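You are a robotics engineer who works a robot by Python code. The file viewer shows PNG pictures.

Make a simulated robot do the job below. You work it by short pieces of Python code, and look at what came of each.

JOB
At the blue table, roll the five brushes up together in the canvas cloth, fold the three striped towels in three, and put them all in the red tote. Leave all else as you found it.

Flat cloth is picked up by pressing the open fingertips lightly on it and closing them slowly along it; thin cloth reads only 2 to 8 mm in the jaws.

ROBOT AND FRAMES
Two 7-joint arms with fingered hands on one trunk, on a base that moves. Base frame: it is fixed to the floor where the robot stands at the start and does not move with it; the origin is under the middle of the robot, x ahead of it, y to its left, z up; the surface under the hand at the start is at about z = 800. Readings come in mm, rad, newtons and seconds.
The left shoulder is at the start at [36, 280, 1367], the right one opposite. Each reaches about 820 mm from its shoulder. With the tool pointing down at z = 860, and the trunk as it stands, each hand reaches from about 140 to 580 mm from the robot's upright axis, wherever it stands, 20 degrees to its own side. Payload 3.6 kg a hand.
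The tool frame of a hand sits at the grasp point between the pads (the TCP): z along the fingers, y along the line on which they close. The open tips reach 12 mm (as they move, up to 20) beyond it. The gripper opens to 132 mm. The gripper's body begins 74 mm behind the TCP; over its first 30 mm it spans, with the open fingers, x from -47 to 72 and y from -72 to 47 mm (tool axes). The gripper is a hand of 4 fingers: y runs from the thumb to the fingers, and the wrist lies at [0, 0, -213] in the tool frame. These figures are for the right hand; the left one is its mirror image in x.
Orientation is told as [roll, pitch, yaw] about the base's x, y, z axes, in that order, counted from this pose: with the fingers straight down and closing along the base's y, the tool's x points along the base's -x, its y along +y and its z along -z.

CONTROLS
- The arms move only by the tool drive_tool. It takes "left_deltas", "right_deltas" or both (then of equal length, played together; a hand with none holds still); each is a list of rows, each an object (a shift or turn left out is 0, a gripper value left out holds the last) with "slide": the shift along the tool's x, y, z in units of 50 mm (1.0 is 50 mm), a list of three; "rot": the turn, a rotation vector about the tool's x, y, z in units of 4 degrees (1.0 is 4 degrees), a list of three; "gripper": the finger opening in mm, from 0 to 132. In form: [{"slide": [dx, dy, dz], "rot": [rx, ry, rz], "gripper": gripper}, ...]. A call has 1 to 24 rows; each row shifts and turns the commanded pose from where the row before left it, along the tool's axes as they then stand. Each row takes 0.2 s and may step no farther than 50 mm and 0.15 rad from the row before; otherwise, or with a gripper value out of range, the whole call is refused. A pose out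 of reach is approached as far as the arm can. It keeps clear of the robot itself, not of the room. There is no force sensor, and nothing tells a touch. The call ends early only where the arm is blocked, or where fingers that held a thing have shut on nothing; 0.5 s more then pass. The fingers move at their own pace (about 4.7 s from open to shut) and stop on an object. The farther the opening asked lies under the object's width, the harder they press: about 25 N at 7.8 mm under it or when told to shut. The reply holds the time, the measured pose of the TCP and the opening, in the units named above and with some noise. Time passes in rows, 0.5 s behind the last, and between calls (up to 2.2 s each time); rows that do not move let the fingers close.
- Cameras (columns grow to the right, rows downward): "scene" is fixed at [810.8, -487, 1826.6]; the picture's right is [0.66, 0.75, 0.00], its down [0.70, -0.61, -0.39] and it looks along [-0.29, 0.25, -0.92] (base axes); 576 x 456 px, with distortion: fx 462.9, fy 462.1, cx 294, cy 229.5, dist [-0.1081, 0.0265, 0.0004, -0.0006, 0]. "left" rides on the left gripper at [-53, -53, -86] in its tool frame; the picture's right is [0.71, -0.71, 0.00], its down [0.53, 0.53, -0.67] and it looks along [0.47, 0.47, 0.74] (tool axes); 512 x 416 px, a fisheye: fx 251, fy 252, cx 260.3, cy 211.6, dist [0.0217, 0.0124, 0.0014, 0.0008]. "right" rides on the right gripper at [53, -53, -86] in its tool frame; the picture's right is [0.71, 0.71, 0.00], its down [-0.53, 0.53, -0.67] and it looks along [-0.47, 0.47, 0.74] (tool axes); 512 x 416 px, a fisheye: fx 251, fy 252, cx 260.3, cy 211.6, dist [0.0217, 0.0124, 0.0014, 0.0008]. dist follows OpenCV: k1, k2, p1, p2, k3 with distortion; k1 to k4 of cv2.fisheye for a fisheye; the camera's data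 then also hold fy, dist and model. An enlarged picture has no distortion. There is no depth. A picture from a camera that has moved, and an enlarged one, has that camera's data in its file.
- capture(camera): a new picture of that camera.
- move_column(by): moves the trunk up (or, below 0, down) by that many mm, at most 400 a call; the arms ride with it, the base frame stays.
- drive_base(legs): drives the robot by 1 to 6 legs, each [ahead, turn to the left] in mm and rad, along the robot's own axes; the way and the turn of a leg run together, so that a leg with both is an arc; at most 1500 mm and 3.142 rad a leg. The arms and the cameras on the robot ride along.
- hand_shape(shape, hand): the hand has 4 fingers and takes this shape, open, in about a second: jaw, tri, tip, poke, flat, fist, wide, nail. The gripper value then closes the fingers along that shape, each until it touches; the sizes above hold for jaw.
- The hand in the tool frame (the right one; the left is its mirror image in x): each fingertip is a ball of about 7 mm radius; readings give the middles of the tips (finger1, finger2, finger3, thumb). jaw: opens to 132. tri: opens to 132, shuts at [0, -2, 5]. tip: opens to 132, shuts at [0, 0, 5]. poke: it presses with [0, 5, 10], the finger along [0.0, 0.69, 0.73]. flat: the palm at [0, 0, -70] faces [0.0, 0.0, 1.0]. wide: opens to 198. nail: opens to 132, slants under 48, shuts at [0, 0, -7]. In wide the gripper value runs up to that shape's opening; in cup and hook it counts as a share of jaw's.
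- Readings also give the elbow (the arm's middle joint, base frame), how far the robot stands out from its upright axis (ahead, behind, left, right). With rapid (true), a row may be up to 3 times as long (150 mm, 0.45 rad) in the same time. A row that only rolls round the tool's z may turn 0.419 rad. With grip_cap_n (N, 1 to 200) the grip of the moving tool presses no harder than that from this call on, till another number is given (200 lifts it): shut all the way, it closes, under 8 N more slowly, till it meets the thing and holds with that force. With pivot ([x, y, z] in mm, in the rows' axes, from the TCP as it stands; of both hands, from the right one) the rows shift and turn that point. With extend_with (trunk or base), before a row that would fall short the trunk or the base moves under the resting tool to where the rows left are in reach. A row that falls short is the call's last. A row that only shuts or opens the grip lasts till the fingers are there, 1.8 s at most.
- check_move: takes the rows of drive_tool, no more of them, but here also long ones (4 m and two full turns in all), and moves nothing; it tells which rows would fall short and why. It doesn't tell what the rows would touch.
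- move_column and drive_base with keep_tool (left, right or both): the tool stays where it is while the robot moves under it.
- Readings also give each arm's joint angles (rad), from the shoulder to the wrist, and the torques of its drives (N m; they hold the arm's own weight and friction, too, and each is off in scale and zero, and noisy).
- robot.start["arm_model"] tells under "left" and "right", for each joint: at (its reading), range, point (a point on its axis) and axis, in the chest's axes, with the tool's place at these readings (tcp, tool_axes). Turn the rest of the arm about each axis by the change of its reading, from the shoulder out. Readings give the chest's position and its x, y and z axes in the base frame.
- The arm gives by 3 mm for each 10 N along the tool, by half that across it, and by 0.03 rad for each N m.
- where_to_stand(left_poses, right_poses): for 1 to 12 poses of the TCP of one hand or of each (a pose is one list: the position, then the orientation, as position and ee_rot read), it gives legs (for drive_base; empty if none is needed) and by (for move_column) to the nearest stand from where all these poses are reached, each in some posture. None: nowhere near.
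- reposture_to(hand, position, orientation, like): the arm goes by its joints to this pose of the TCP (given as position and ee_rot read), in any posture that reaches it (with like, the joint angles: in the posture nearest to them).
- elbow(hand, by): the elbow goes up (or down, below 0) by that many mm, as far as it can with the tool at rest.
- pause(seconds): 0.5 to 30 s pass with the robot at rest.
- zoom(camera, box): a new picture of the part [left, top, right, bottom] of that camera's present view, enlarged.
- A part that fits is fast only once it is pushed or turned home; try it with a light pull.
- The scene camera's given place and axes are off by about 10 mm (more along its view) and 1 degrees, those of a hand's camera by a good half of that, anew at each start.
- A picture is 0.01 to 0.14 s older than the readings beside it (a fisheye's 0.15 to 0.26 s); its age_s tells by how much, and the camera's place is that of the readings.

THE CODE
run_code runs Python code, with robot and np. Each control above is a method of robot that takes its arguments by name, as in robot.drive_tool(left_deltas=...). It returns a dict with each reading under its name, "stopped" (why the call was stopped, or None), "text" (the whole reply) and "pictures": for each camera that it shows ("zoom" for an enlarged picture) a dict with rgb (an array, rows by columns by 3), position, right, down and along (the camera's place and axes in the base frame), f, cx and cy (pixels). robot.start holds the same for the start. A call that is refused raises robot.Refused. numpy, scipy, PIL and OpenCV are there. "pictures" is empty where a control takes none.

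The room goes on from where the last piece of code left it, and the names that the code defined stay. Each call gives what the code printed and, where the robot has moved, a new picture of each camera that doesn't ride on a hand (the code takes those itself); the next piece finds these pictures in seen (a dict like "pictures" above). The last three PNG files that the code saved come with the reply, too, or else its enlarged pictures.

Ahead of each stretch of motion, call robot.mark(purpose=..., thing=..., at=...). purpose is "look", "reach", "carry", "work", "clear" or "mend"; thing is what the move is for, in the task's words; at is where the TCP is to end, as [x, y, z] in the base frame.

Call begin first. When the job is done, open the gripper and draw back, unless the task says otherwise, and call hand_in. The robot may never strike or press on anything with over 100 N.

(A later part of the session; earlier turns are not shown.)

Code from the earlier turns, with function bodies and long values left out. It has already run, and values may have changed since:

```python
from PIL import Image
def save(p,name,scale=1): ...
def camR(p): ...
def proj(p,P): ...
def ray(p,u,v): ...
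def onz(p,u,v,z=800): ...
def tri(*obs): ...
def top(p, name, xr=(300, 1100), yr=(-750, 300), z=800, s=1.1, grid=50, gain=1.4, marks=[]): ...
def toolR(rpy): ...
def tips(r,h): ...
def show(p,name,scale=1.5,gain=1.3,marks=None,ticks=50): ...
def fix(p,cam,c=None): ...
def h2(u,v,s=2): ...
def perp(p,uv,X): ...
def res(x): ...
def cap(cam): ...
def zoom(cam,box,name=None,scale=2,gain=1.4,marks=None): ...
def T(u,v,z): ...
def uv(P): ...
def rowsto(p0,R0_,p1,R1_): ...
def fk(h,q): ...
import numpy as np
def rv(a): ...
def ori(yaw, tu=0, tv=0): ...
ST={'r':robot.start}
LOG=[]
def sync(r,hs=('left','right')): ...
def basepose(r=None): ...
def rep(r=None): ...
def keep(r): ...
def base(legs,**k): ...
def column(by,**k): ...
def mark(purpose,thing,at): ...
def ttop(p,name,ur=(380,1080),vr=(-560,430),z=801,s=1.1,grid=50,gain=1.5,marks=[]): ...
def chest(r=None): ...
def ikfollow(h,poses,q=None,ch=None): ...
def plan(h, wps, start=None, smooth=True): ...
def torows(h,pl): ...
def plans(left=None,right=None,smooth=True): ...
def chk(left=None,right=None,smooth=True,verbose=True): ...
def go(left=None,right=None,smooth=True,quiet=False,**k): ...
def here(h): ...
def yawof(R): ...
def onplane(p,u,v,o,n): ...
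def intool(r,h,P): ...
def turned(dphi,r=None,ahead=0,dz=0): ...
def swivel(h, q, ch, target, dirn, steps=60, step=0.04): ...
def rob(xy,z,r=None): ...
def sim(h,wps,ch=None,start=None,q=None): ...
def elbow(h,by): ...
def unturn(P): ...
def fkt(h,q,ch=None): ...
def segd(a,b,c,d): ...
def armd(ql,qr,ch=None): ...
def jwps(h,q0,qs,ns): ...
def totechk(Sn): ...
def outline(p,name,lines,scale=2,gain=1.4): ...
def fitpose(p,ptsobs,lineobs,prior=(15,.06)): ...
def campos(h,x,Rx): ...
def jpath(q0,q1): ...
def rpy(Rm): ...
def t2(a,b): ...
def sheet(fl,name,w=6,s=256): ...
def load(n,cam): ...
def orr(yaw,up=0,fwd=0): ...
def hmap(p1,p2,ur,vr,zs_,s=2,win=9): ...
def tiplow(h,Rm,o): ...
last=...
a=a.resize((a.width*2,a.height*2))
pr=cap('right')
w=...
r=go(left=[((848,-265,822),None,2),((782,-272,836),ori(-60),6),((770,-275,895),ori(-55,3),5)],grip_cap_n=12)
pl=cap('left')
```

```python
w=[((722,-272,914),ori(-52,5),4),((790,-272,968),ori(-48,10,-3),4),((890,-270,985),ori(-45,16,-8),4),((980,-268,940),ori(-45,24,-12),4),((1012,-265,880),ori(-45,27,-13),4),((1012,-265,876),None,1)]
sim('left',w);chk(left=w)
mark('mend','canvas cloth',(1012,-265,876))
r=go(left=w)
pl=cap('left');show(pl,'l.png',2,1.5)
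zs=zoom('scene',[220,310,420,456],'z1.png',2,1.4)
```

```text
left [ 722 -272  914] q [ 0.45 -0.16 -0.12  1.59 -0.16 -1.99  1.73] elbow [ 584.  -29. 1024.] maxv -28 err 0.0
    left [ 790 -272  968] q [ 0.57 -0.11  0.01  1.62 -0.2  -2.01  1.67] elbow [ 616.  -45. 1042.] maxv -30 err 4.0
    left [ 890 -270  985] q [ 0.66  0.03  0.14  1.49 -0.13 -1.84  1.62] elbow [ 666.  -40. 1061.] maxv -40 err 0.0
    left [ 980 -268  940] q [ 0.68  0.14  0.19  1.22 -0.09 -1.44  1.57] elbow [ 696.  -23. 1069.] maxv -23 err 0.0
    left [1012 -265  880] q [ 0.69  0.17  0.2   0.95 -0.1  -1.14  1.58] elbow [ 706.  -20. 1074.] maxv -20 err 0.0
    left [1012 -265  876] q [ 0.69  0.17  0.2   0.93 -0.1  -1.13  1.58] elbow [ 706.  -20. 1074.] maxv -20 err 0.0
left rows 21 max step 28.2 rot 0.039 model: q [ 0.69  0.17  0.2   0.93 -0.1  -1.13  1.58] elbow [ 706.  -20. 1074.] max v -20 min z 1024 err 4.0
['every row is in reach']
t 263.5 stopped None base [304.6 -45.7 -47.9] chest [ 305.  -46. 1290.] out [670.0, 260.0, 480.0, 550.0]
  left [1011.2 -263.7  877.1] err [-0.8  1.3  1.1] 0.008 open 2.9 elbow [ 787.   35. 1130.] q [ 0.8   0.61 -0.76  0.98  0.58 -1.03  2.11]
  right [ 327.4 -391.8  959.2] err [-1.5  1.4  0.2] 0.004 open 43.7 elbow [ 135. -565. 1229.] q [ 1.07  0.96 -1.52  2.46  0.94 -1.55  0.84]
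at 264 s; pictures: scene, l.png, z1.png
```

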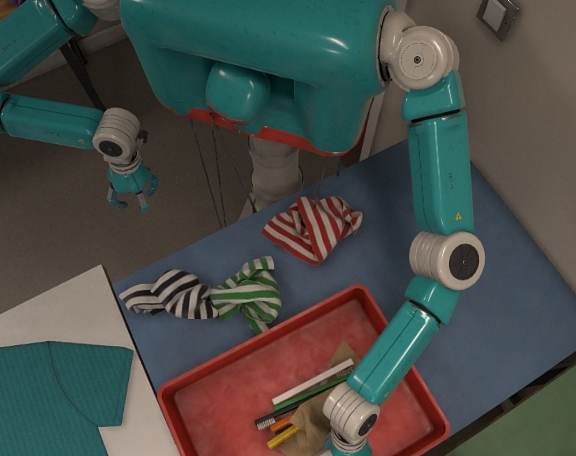

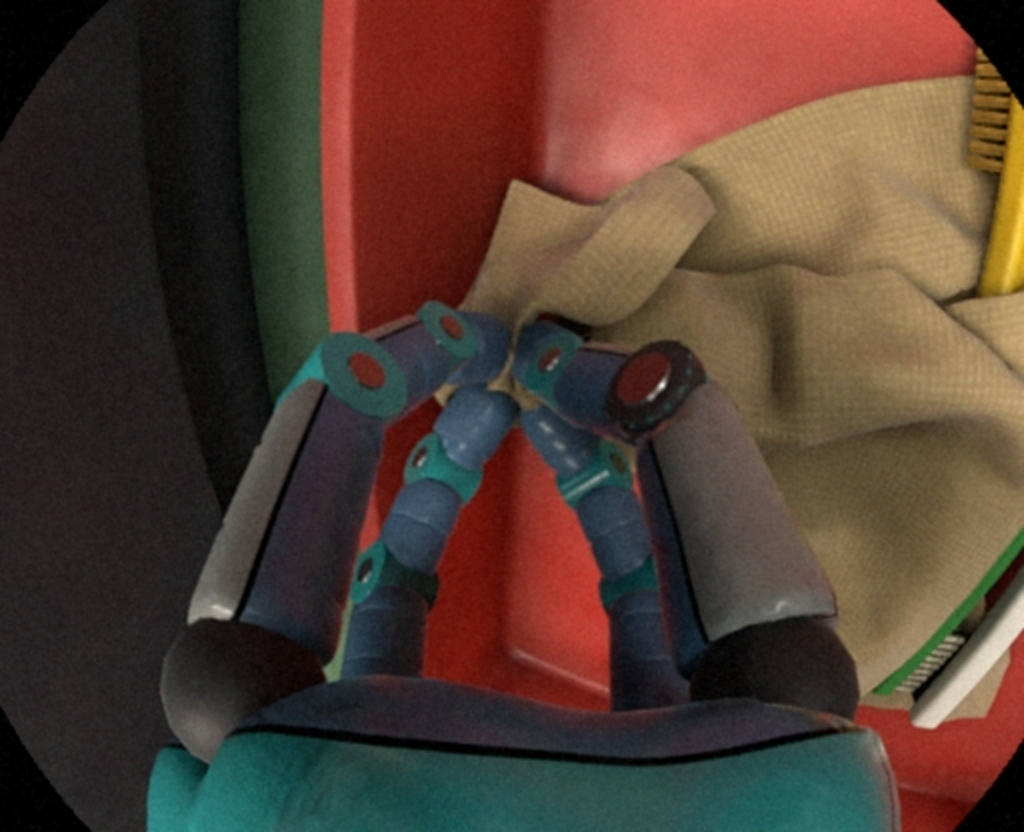

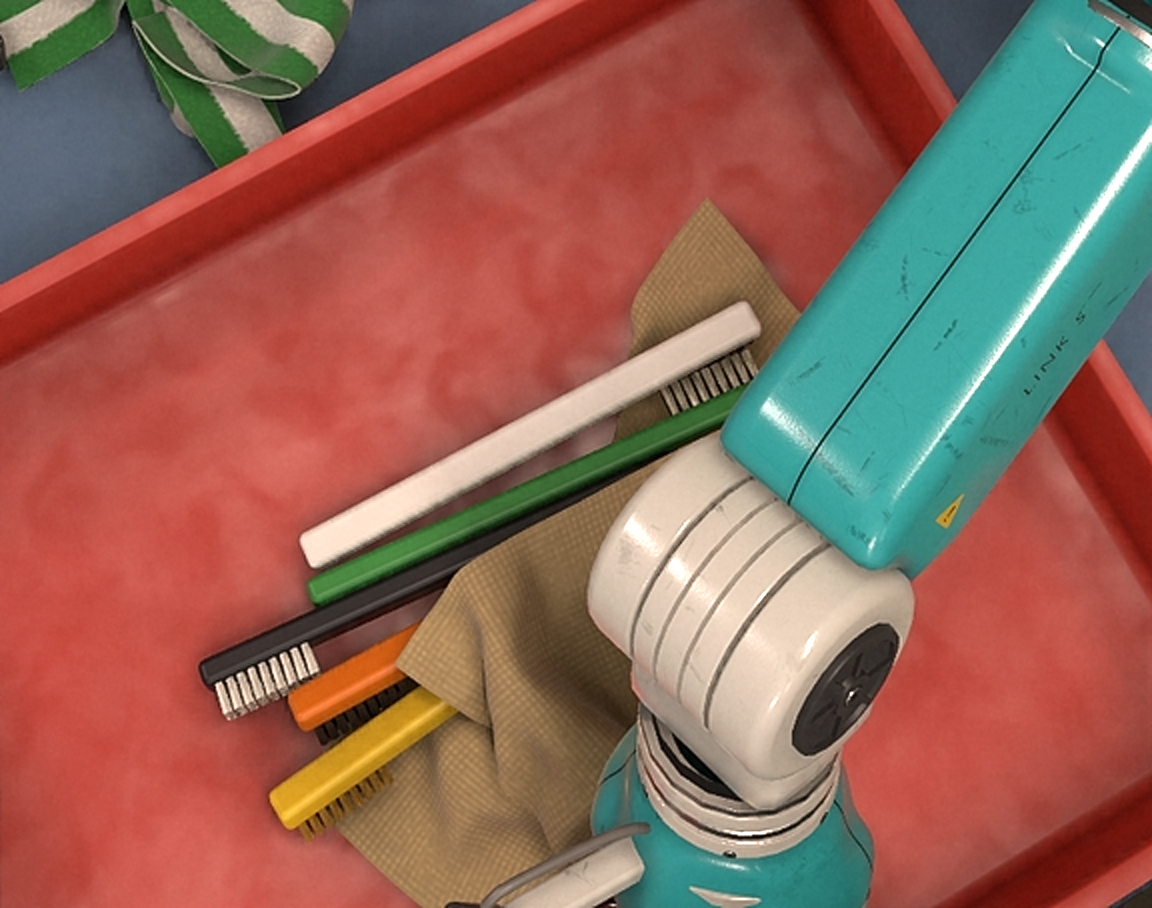

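```python
w=[((975,-258,970),ori(-45,32,-16),4),((945,-250,1080),ori(-45,42,-22),5),((900,-255,1190),ori(-45,52,-32),5),((898,-256,1195),None,1)]
q1,s1=sim('left',w);chk(left=w)
mark('mend','canvas cloth',(898,-256,1195))
r=go(left=w)
ps=cap('scene');show(ps,'s.png',2,1.3)
pr=cap('right');show(pr,'r.png',2,1.5)
pl=cap('left');show(pl,'l.png',2,1.5)
```

```text
left [ 975 -258  970] q [ 0.74  0.76 -0.72  1.47  0.5  -1.29  2.31] elbow [ 806.   81. 1144.] maxv 81 err 0.0
    left [ 945 -250 1080] q [ 0.75  0.88 -0.67  1.85  0.41 -1.49  2.44] elbow [ 821.  106. 1168.] maxv 106 err 0.0
    left [ 900 -255 1190] q [ 0.84  0.91 -0.63  2.12  0.3  -1.66  2.52] elbow [ 830.   99. 1193.] maxv 108 err 0.0
    left [ 898 -256 1195] q [ 0.85  0.91 -0.63  2.13  0.31 -1.67  2.52] elbow [ 831.   96. 1195.] maxv 96 err 0.0
left rows 15 max step 28.9 rot 0.049 model: q [ 0.85  0.91 -0.63  2.13  0.31 -1.67  2.52] elbow [ 831.   96. 1195.] max v 108 min z 1131 err 0.0
['every row is in reach']
t 267.2 stopped None base [304.6 -45.7 -47.9] chest [ 305.  -46. 1290.] out [570.0, 260.0, 560.0, 550.0]
  left [ 896.9 -254.  1196. ] err [-1.1  2.   1. ] 0.005 open 3.1 elbow [ 833.   98. 1201.] q [ 0.86  0.93 -0.64  2.14  0.33 -1.68  2.54]
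  right [ 327.4 -391.7  959.3] err [-1.6  1.5  0.3] 0.004 open 43.7 elbow [ 135. -565. 1229.] q [ 1.07  0.96 -1.52  2.46  0.94 -1.55  0.84]
at 269 s; pictures: scene, s.png, r.png, l.png
```

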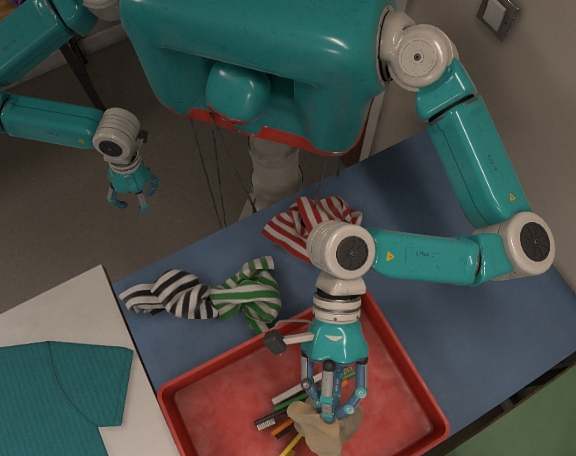

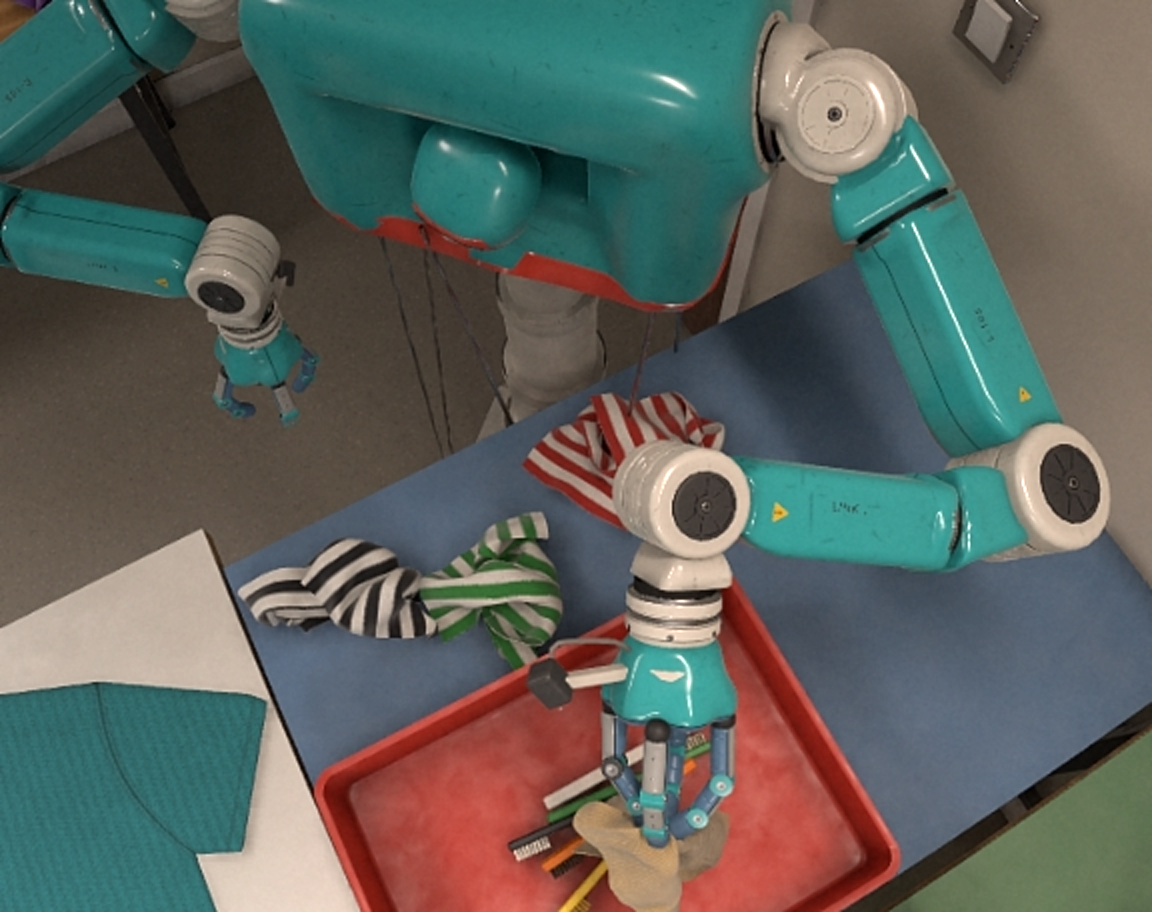

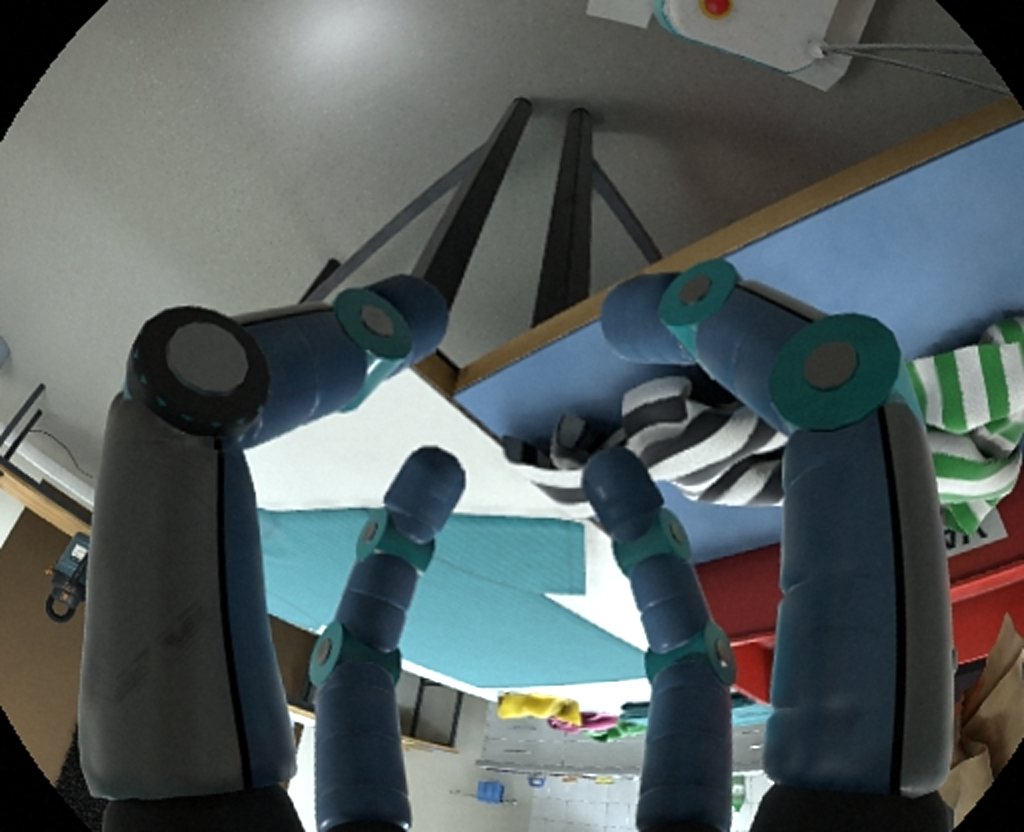

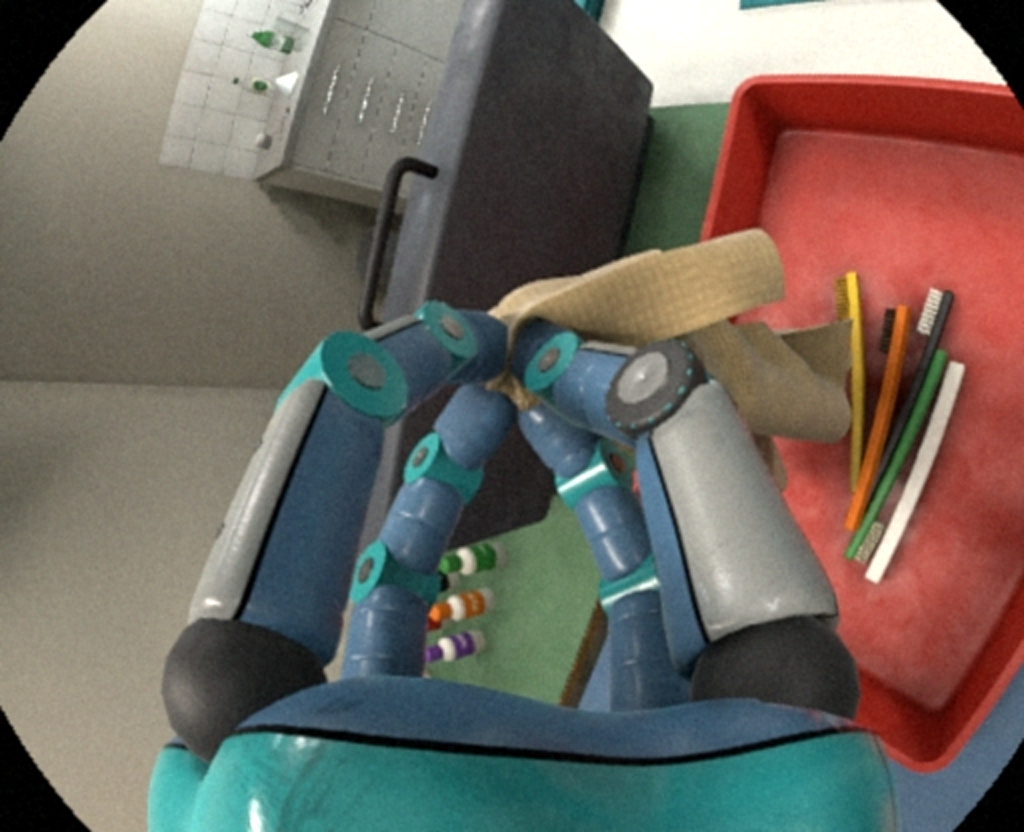

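```python
def orb(yaw,tx=0,ty=0,phi=None):
    # orientation in the robot's frame
    phi=basepose()[2] if phi is None else phi
    return rv([0,0,np.radians(phi)])@ori(yaw,tx,ty)
Pt=rob((440,70),1250);print(Pt)
for yw in (-45,0):
  Rt=orb(yw,66,-12)
  q0=np.array([0.66,0.03,0.14,1.49,-0.13,-1.84,1.62])
  xs=fkt('left',q0);print(xs[0] if isinstance(xs,tuple) else xs)
  st0=[T(890,-270,985),ori(-45,16,-8)]
  q1,s1=sim('left',[(rob((500,150),1100),orb((yw+3)/2,48,-8),10),(Pt,Rt,10)],start=st0,q=q0)
  q2,s2=sim('left',[(Pt,Rt,14)])
```

```text
(np.float64(651.6566803330089), np.float64(-325.0436714832362), np.float64(1250.0))
[ 888.88  -269.325  982.777]
    left [ 751. -316. 1100.] q [ 0.42 -0.09 -0.19  2.15 -0.11 -1.71  1.47] elbow [ 595.  -11. 1017.] maxv -11 err 0.0
    left [ 652. -325. 1250.] q [ 0.7  -0.1  -0.49  2.37 -0.31 -1.92  1.31] elbow [ 619.  -75. 1065.] maxv -13 err 0.0
    left [ 652. -325. 1250.] q [ 1.22  0.57 -0.94  2.4   0.33 -1.91  2.3 ] elbow [ 798.  -47. 1237.] maxv 92 err 0.0
[ 888.88  -269.325  982.777]
    left [ 751. -316. 1100.] q [ 0.4  -0.22 -0.12  2.15 -0.2  -1.69  1.72] elbow [ 560.  -27. 1020.] maxv -27 err 0.0
    left [ 652. -325. 1250.] q [ 0.56 -0.36 -0.41  2.36 -0.5  -1.8   1.8 ] elbow [ 533.  -80. 1055.] maxv -29 err 0.0
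    left [ 652. -325. 1250.] q [ 1.06  0.43 -0.79  2.39  0.18 -1.97  2.84] elbow [ 769.  -54. 1177.] maxv 90 err 0.0
at 269 s; pictures: none, as the robot has not moved
```

```python
Pt=rob((470,70),1250);Rt=orb(-45,70,-12)
q1,s1=sim('left',[(rob((500,150),1100),orb(-21,48,-8),10),(Pt,Rt,10)],start=st0,q=q0)
mark('mend','canvas cloth',Pt)
r=keep(robot.reposture_to(hand='left',position=[float(a) for a in T(*Pt)],orientation=rpy(Rt),like=[float(a) for a in q1]));sync(r,['left']);rep()
ps=cap('scene');show(ps,'s.png',2,1.3)
pr=cap('right');show(pr,'r.png',2,1.5)
```

```text
left [ 751. -316. 1100.] q [ 0.42 -0.09 -0.19  2.15 -0.11 -1.71  1.47] elbow [ 595.  -11. 1017.] maxv -11 err 0.0
    left [ 672. -347. 1250.] q [ 0.68 -0.06 -0.47  2.3  -0.31 -1.76  1.33] elbow [ 627.  -65. 1060.] maxv -13 err 0.0
t 270.5 stopped None base [304.6 -45.7 -47.9] chest [ 305.  -46. 1289.] out [490.0, 260.0, 450.0, 550.0]
  left [ 671.2 -347.8 1250. ] err [0. 0. 0.] 0.000 open 3.1 elbow [ 812.  -35. 1277.] q [ 1.34  0.68 -1.09  2.33  0.32 -1.76  2.43]
  right [ 327.3 -391.8  959.3] err [-1.7  1.5  0.3] 0.004 open 43.7 elbow [ 135. -566. 1229.] q [ 1.07  0.96 -1.52  2.46  0.94 -1.55  0.84]
at 271 s; pictures: scene, s.png, r.png
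```

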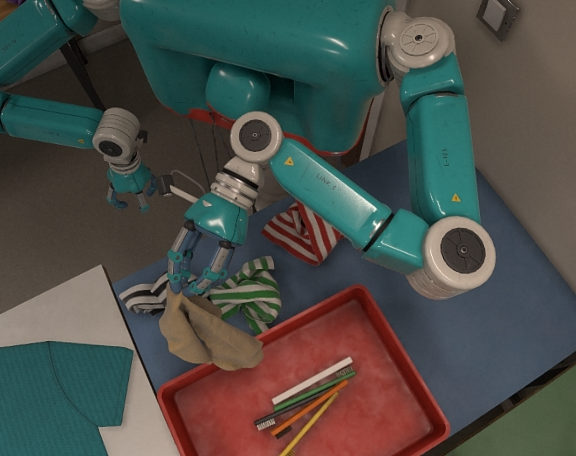

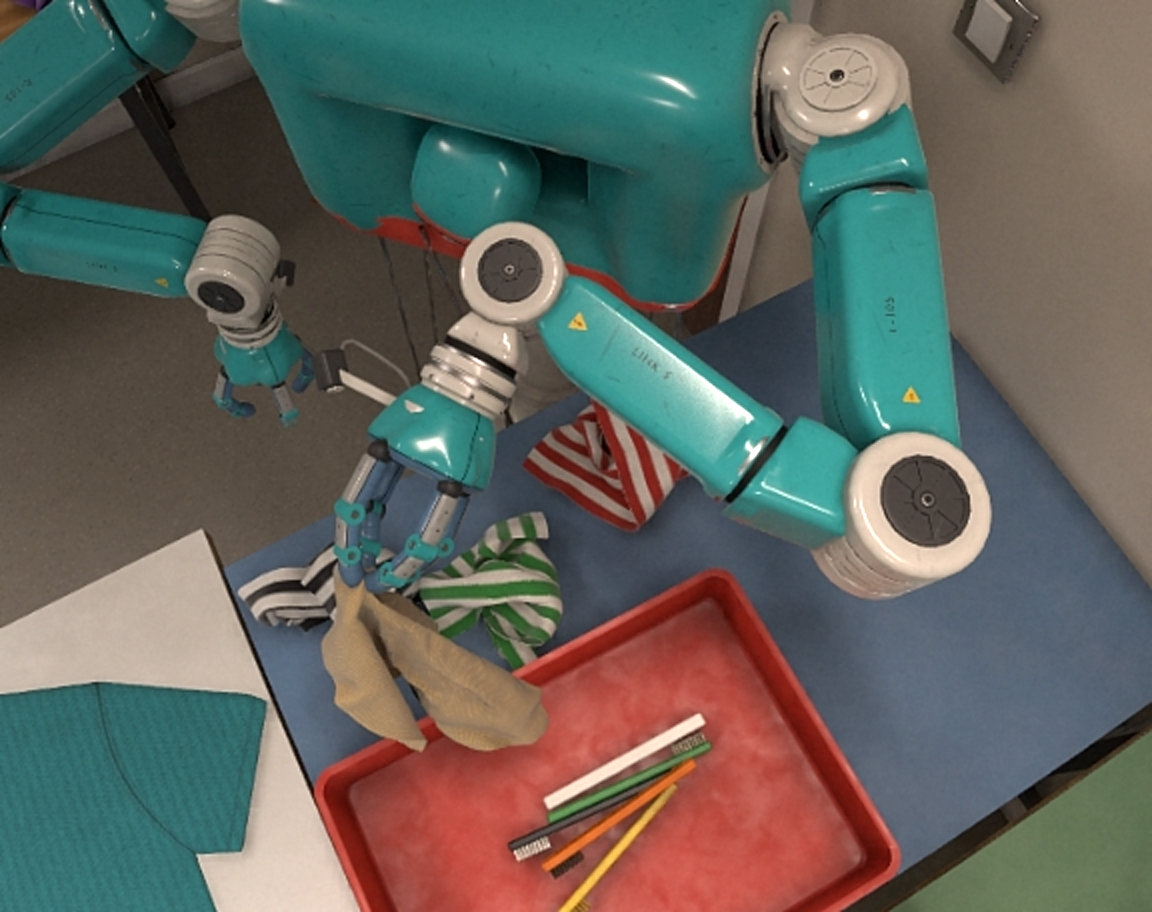

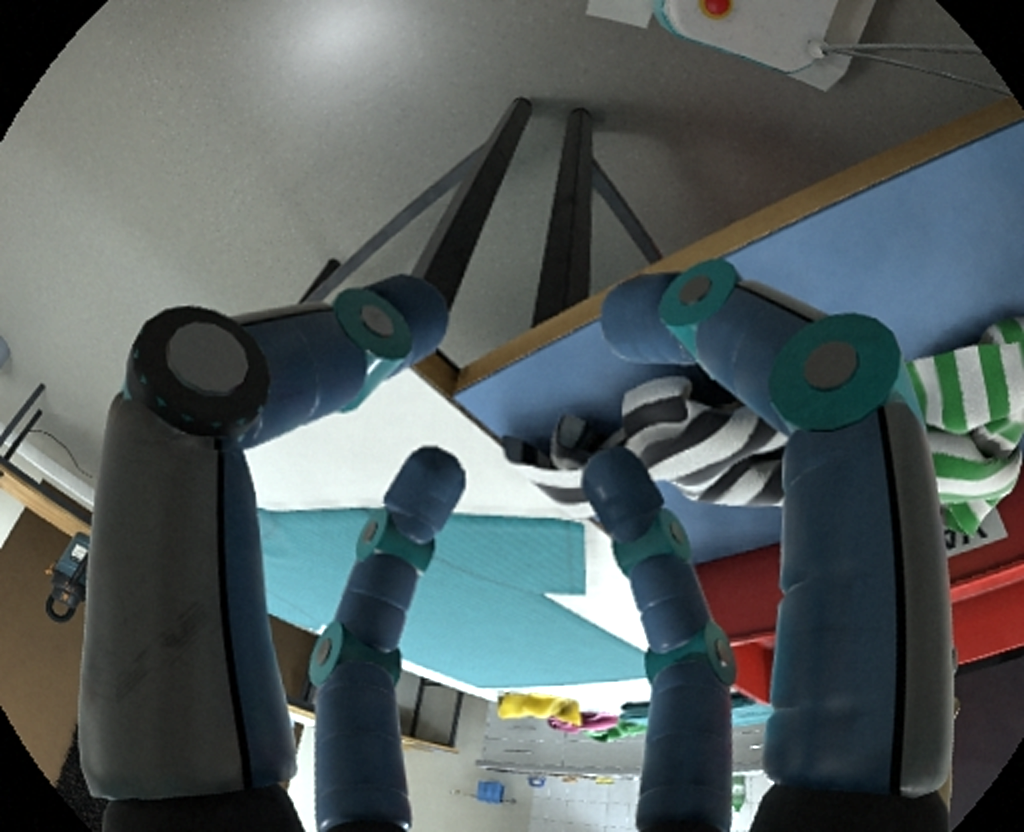

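```python
r=elbow('left',-215)
r=ST['r'];x,y,a=r['robot x, y, heading'];print(rv([0,0,-a])@(np.array(r['left_elbow'])-[x,y,0]))
ps=cap('scene');show(ps,'s.png',2,1.3)
```

```text
t 275.5 stopped None base [304.7 -45.6 -47.9] chest [ 305.  -46. 1290.] out [490.0, 260.0, 350.0, 550.0]
  left [ 671.2 -346.9 1249.9] err [ 0.   0.9 -0.1] 0.004 open 3.1 elbow [ 634.  -65. 1063.] q [ 0.69 -0.04 -0.48  2.3  -0.29 -1.77  1.35]
  right [ 326.9 -391.7  959.5] err [-2.   1.5  0.5] 0.004 open 43.7 elbow [ 135. -566. 1229.] q [ 1.07  0.96 -1.52  2.46  0.94 -1.55  0.84]
[ 235.573  230.874 1063.   ]
at 276 s; pictures: scene, s.png
```

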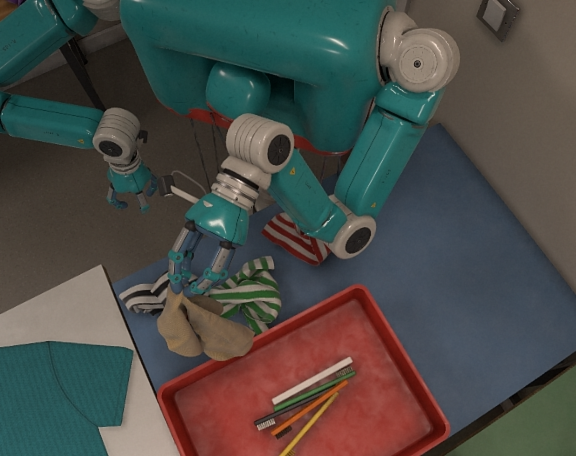

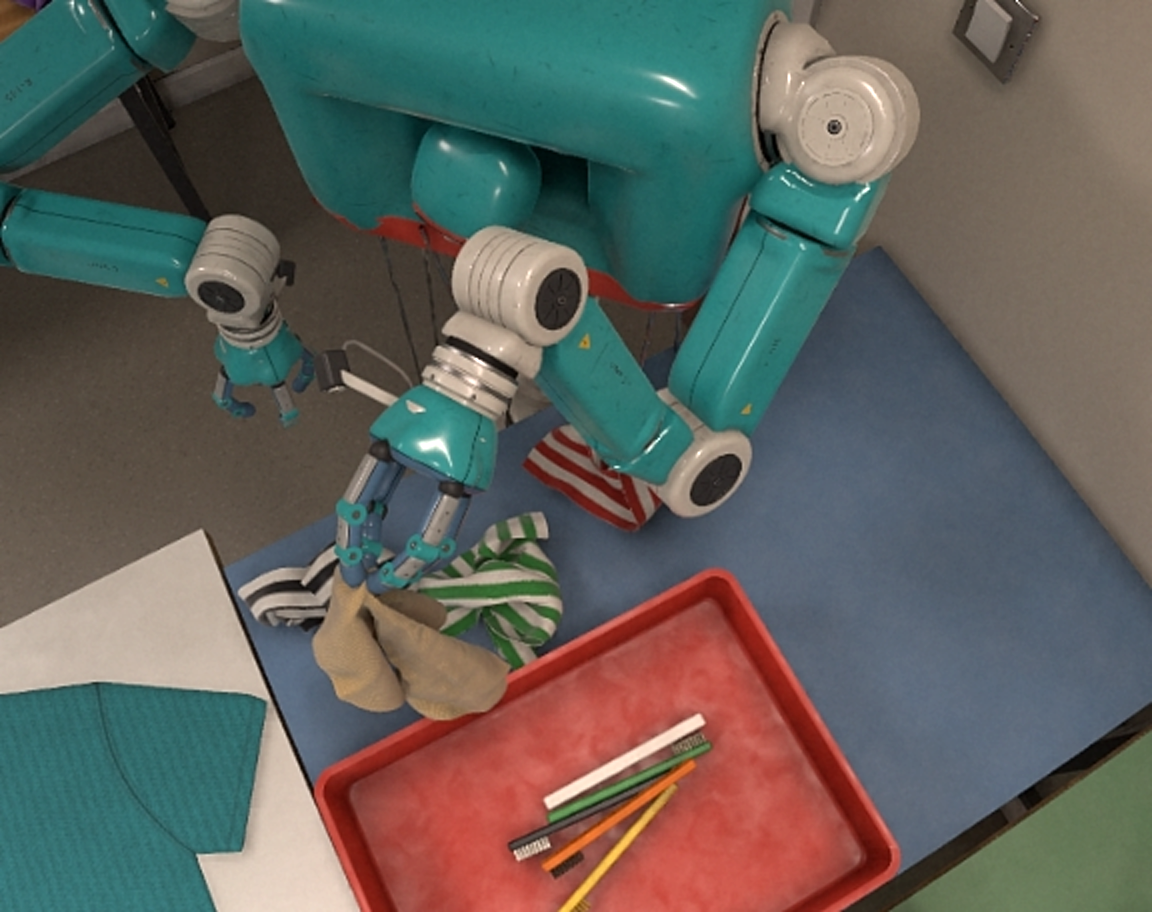

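```python
ZB=zoom('scene',[235,340,385,456],'z1.png',2,1.4)
ttop(ZB,'a.png',(780,990),(-400,-120),817,3.6,20,1.4)
mark('mend','canvas cloth',(650,270,1250))
r=base([[-62,12],[0,69]])
ps=cap('scene');show(ps,'s.png',2,1.3)
```

```text
t 280.7 stopped None base [283.1 -49.9  32.9] chest [ 286.  -50. 1290.] out [490.0, 260.0, 350.0, 540.0]
  left [ 641.   264.5 1250.9] err [0. 0. 0.] 0.000 open 2.9 elbow [ 359.  273. 1063.] q [ 0.69 -0.04 -0.48  2.31 -0.29 -1.77  1.35]
  right [630.2 -82.  959.8] err [0. 0. 0.] 0.000 open 43.7 elbow [ 773. -299. 1228.] q [ 1.07  0.95 -1.52  2.46  0.94 -1.55  0.84]
at 281 s; pictures: scene, z1.png, a.png, s.png
```

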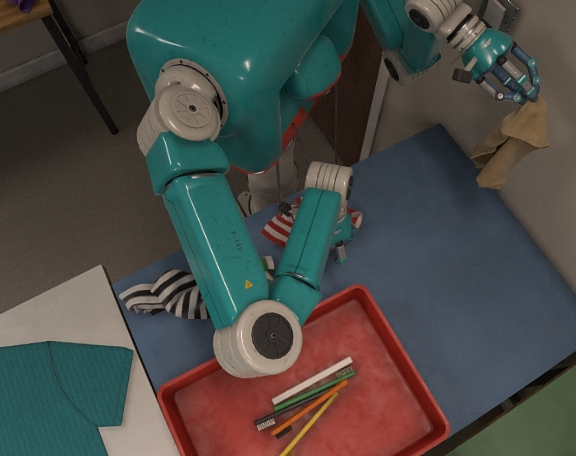

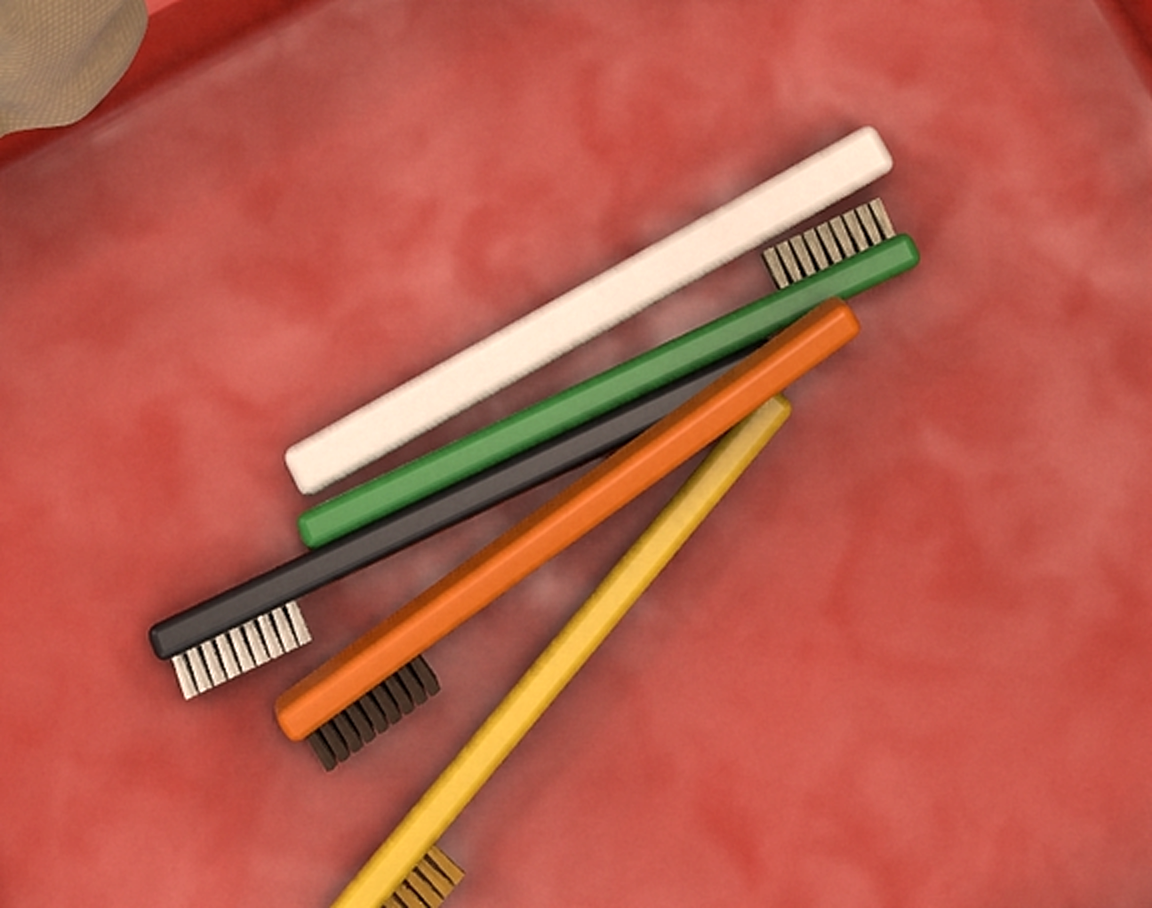

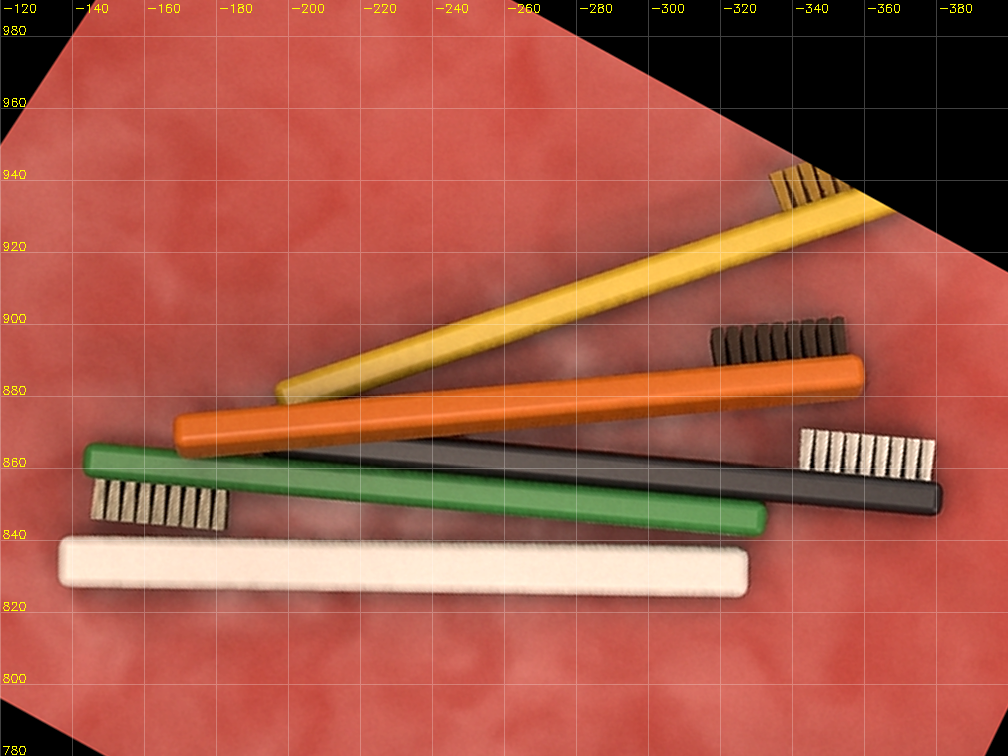

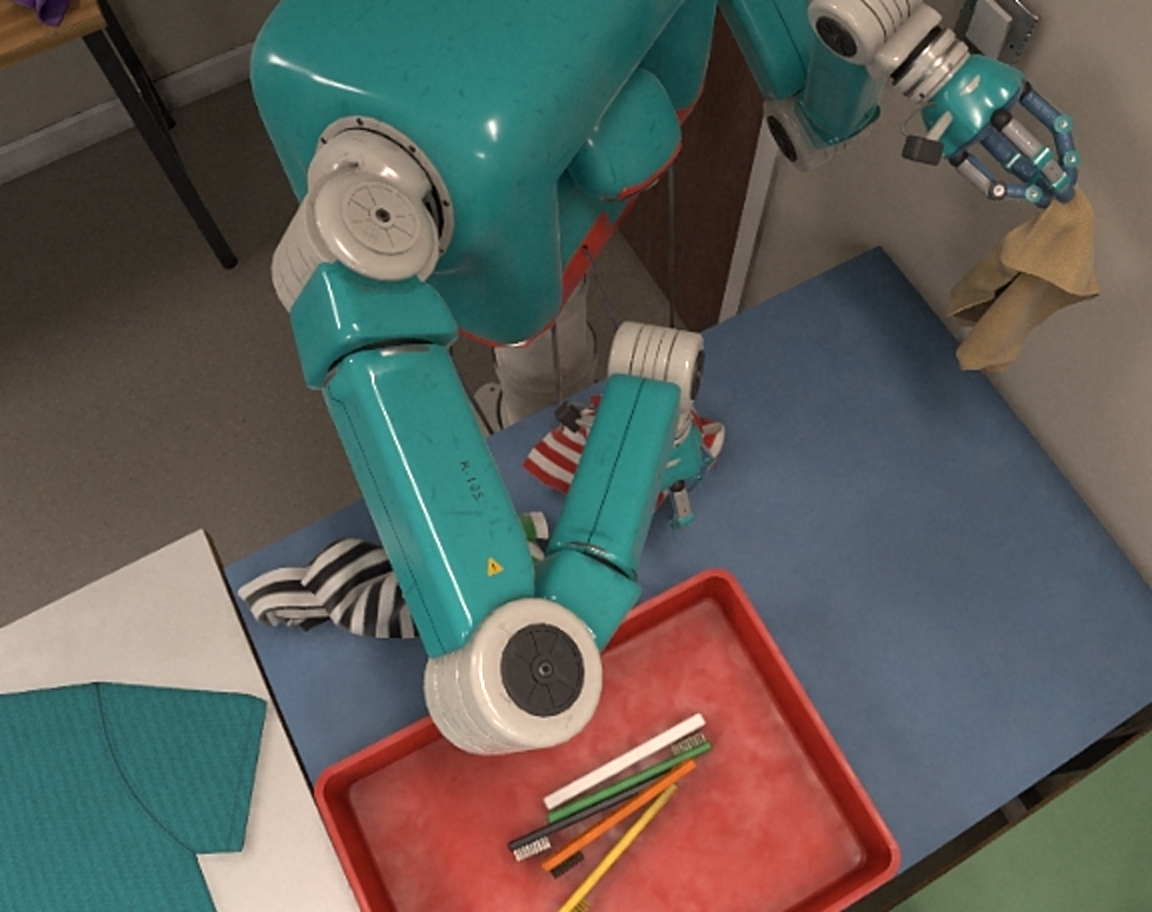

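```python
zs=zoom('scene',[450,80,576,200],'z1.png',2,1.6)
pl=cap('left');show(pl,'l.png',2,1.5)
pr=cap('right');show(pr,'r.png',2,1.5)
```

```text
at 284 s; pictures: z1.png, l.png, r.png
```

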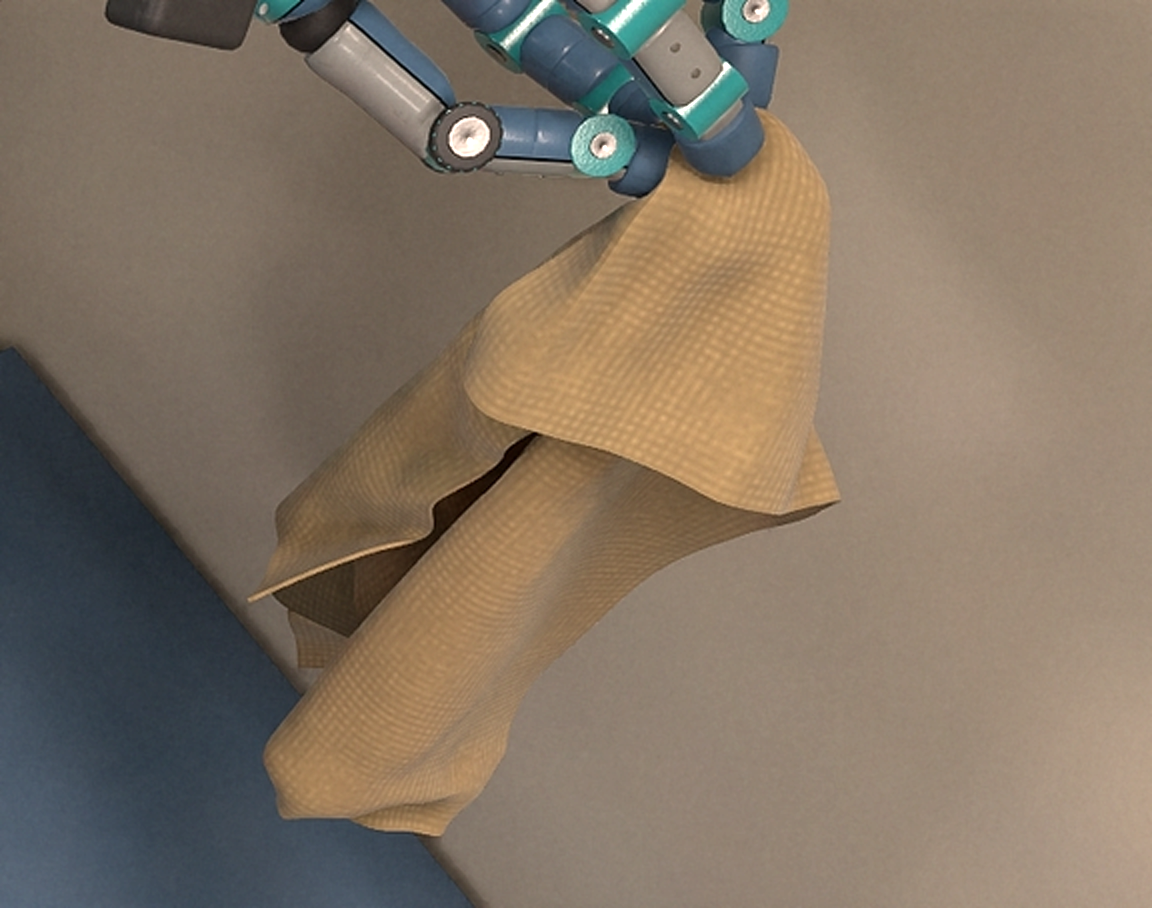

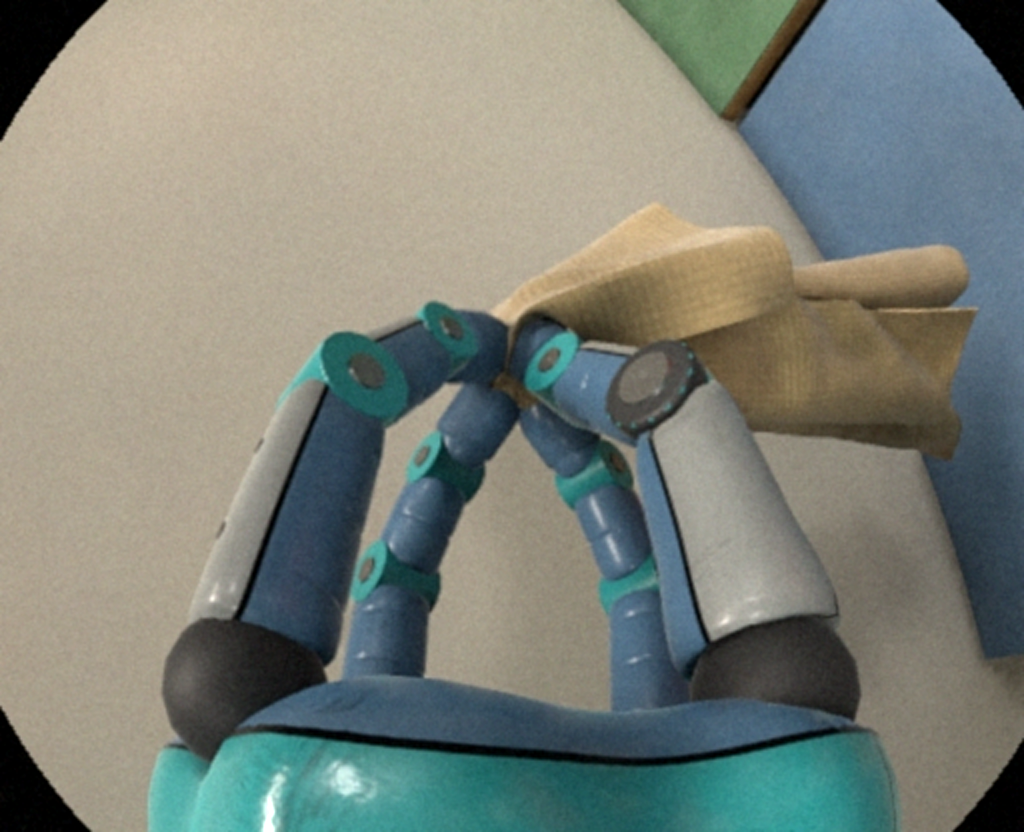

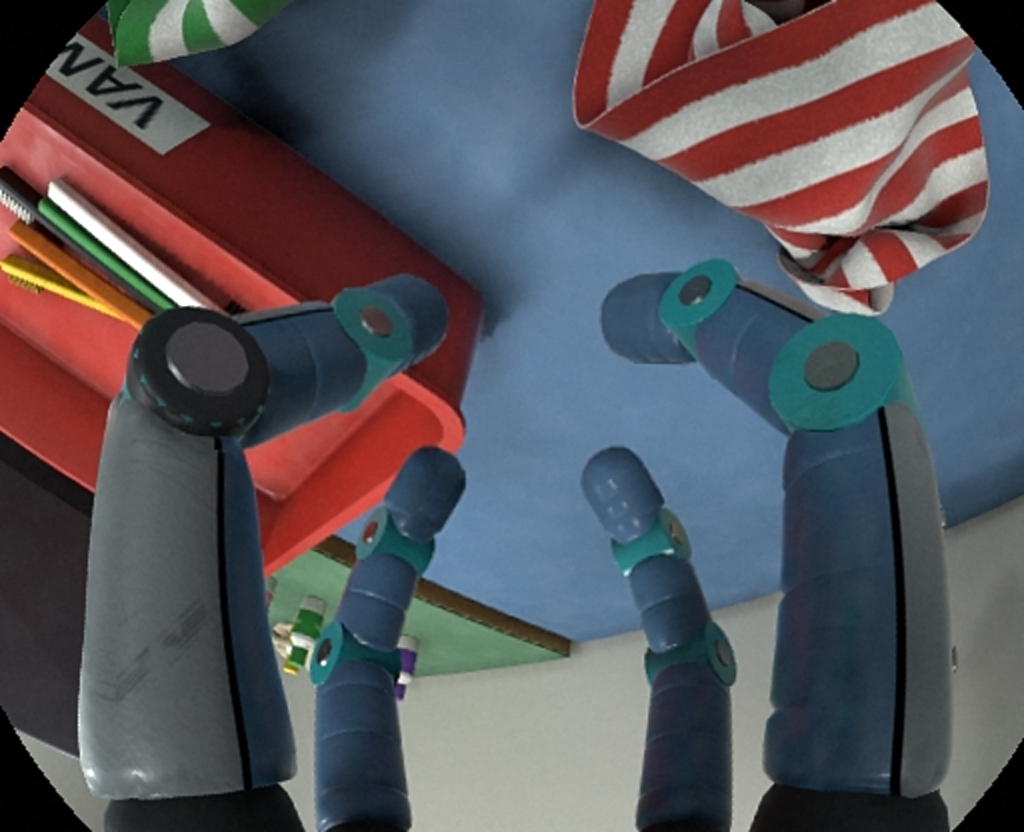

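```python
def torob(P,r=None):
    r=r or ST['r'];x,y,a=r['robot x, y, heading'];return rv([0,0,-a])@(np.array(P)-[x,y,0])
def t3(*a):
    o=tri(*[(p,)+tuple(h2(x,y)) for p,x,y in a]);print('uv',np.round(uv(o[0])),'rob',np.round(torob(o[0])),o[1]);return o[0]
A=t3((zs,840,500),(pl,657,203));B=t3((zs,248,600),(pl,977,309));C=t3((zs,297,667),(pl,952,460));D=t3((zs,266,765),(pl,962,280));E=t3((zs,466,375),(pl,790,270))
p0=np.array(ST['r']['left_position']);print([round(np.linalg.norm(x-p0)) for x in (A,B,C,D,E)],torob(p0))
```

```text
uv [ 719.  279. 1183.] rob [ 544.   39. 1183.] [10.2, 10.2]
uv [ 643.  221. 1089.] rob [ 449.   32. 1089.] [2.5, 2.5]
uv [607. 342. 904.] rob [485. 153. 904.] [4.3, 4.3]
uv [ 670.  233. 1033.] rob [ 479.   27. 1033.] [3.8, 3.8]
uv [ 651.  228. 1194.] rob [ 460.   34. 1194.] [0.4, 0.4]
[104, 167, 357, 222, 68] [ 471.224   69.488 1250.9  ]
at 284 s; pictures: none, as the robot has not moved
```

```python
zl=zoom('left',[370,90,512,250],'b.png',2,1.6)
P1=t3((zs,430,535),(pl,865,310));P2=t3((zs,280,545),(pl,950,400))
e1=(P1-B)/np.linalg.norm(P1-B);e2=(P2-B)/np.linalg.norm(P2-B);Mr=rv([0,0,-ST['r']['robot x, y, heading'][2]])
print(np.round(Mr@e1,2),np.round(Mr@e2,2),'bis',np.round(Mr@(e1+e2)/np.linalg.norm(e1+e2),2),'n',np.round(Mr@np.cross(e1,e2),2))
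for yw in (-45,-135):
  sim('right',[(rob((400,-130),1050),orb((yw-36)/2,10,45),6),(rob((435,-30),1092),orb(yw,18,70),6)])
```

```text
uv [ 659.  250. 1121.] rob [ 478.   47. 1121.] [0.5, 0.5]
uv [ 624.  258. 1063.] rob [ 453.   73. 1063.] [1.9, 1.9]
[0.64 0.33 0.69] [ 0.08  0.84 -0.54] bis [0.52 0.85 0.11] n [-0.76  0.4   0.51]
    right [ 690.   58. 1050.] q [ 0.95  1.17 -1.17  2.13  1.55 -0.63  0.16] elbow [ 760. -370. 1249.] maxv -323 err 0.0
    right [ 665.  161. 1092.] q [ 0.84  0.9  -1.08  1.98  1.62 -0.31  0.04] elbow [ 754. -318. 1180.] maxv -318 err 0.0
    right [ 690.   58. 1050.] q [ 0.86  1.14 -1.05  2.12  1.52 -0.71  0.94] elbow [ 755. -373. 1228.] maxv -323 err 0.0
    right [ 665.  161. 1092.] q [ 0.8   0.88 -1.02  1.98  1.59 -0.35  1.61] elbow [ 748. -320. 1168.] maxv -320 err 0.0
at 284 s; pictures: b.png
```

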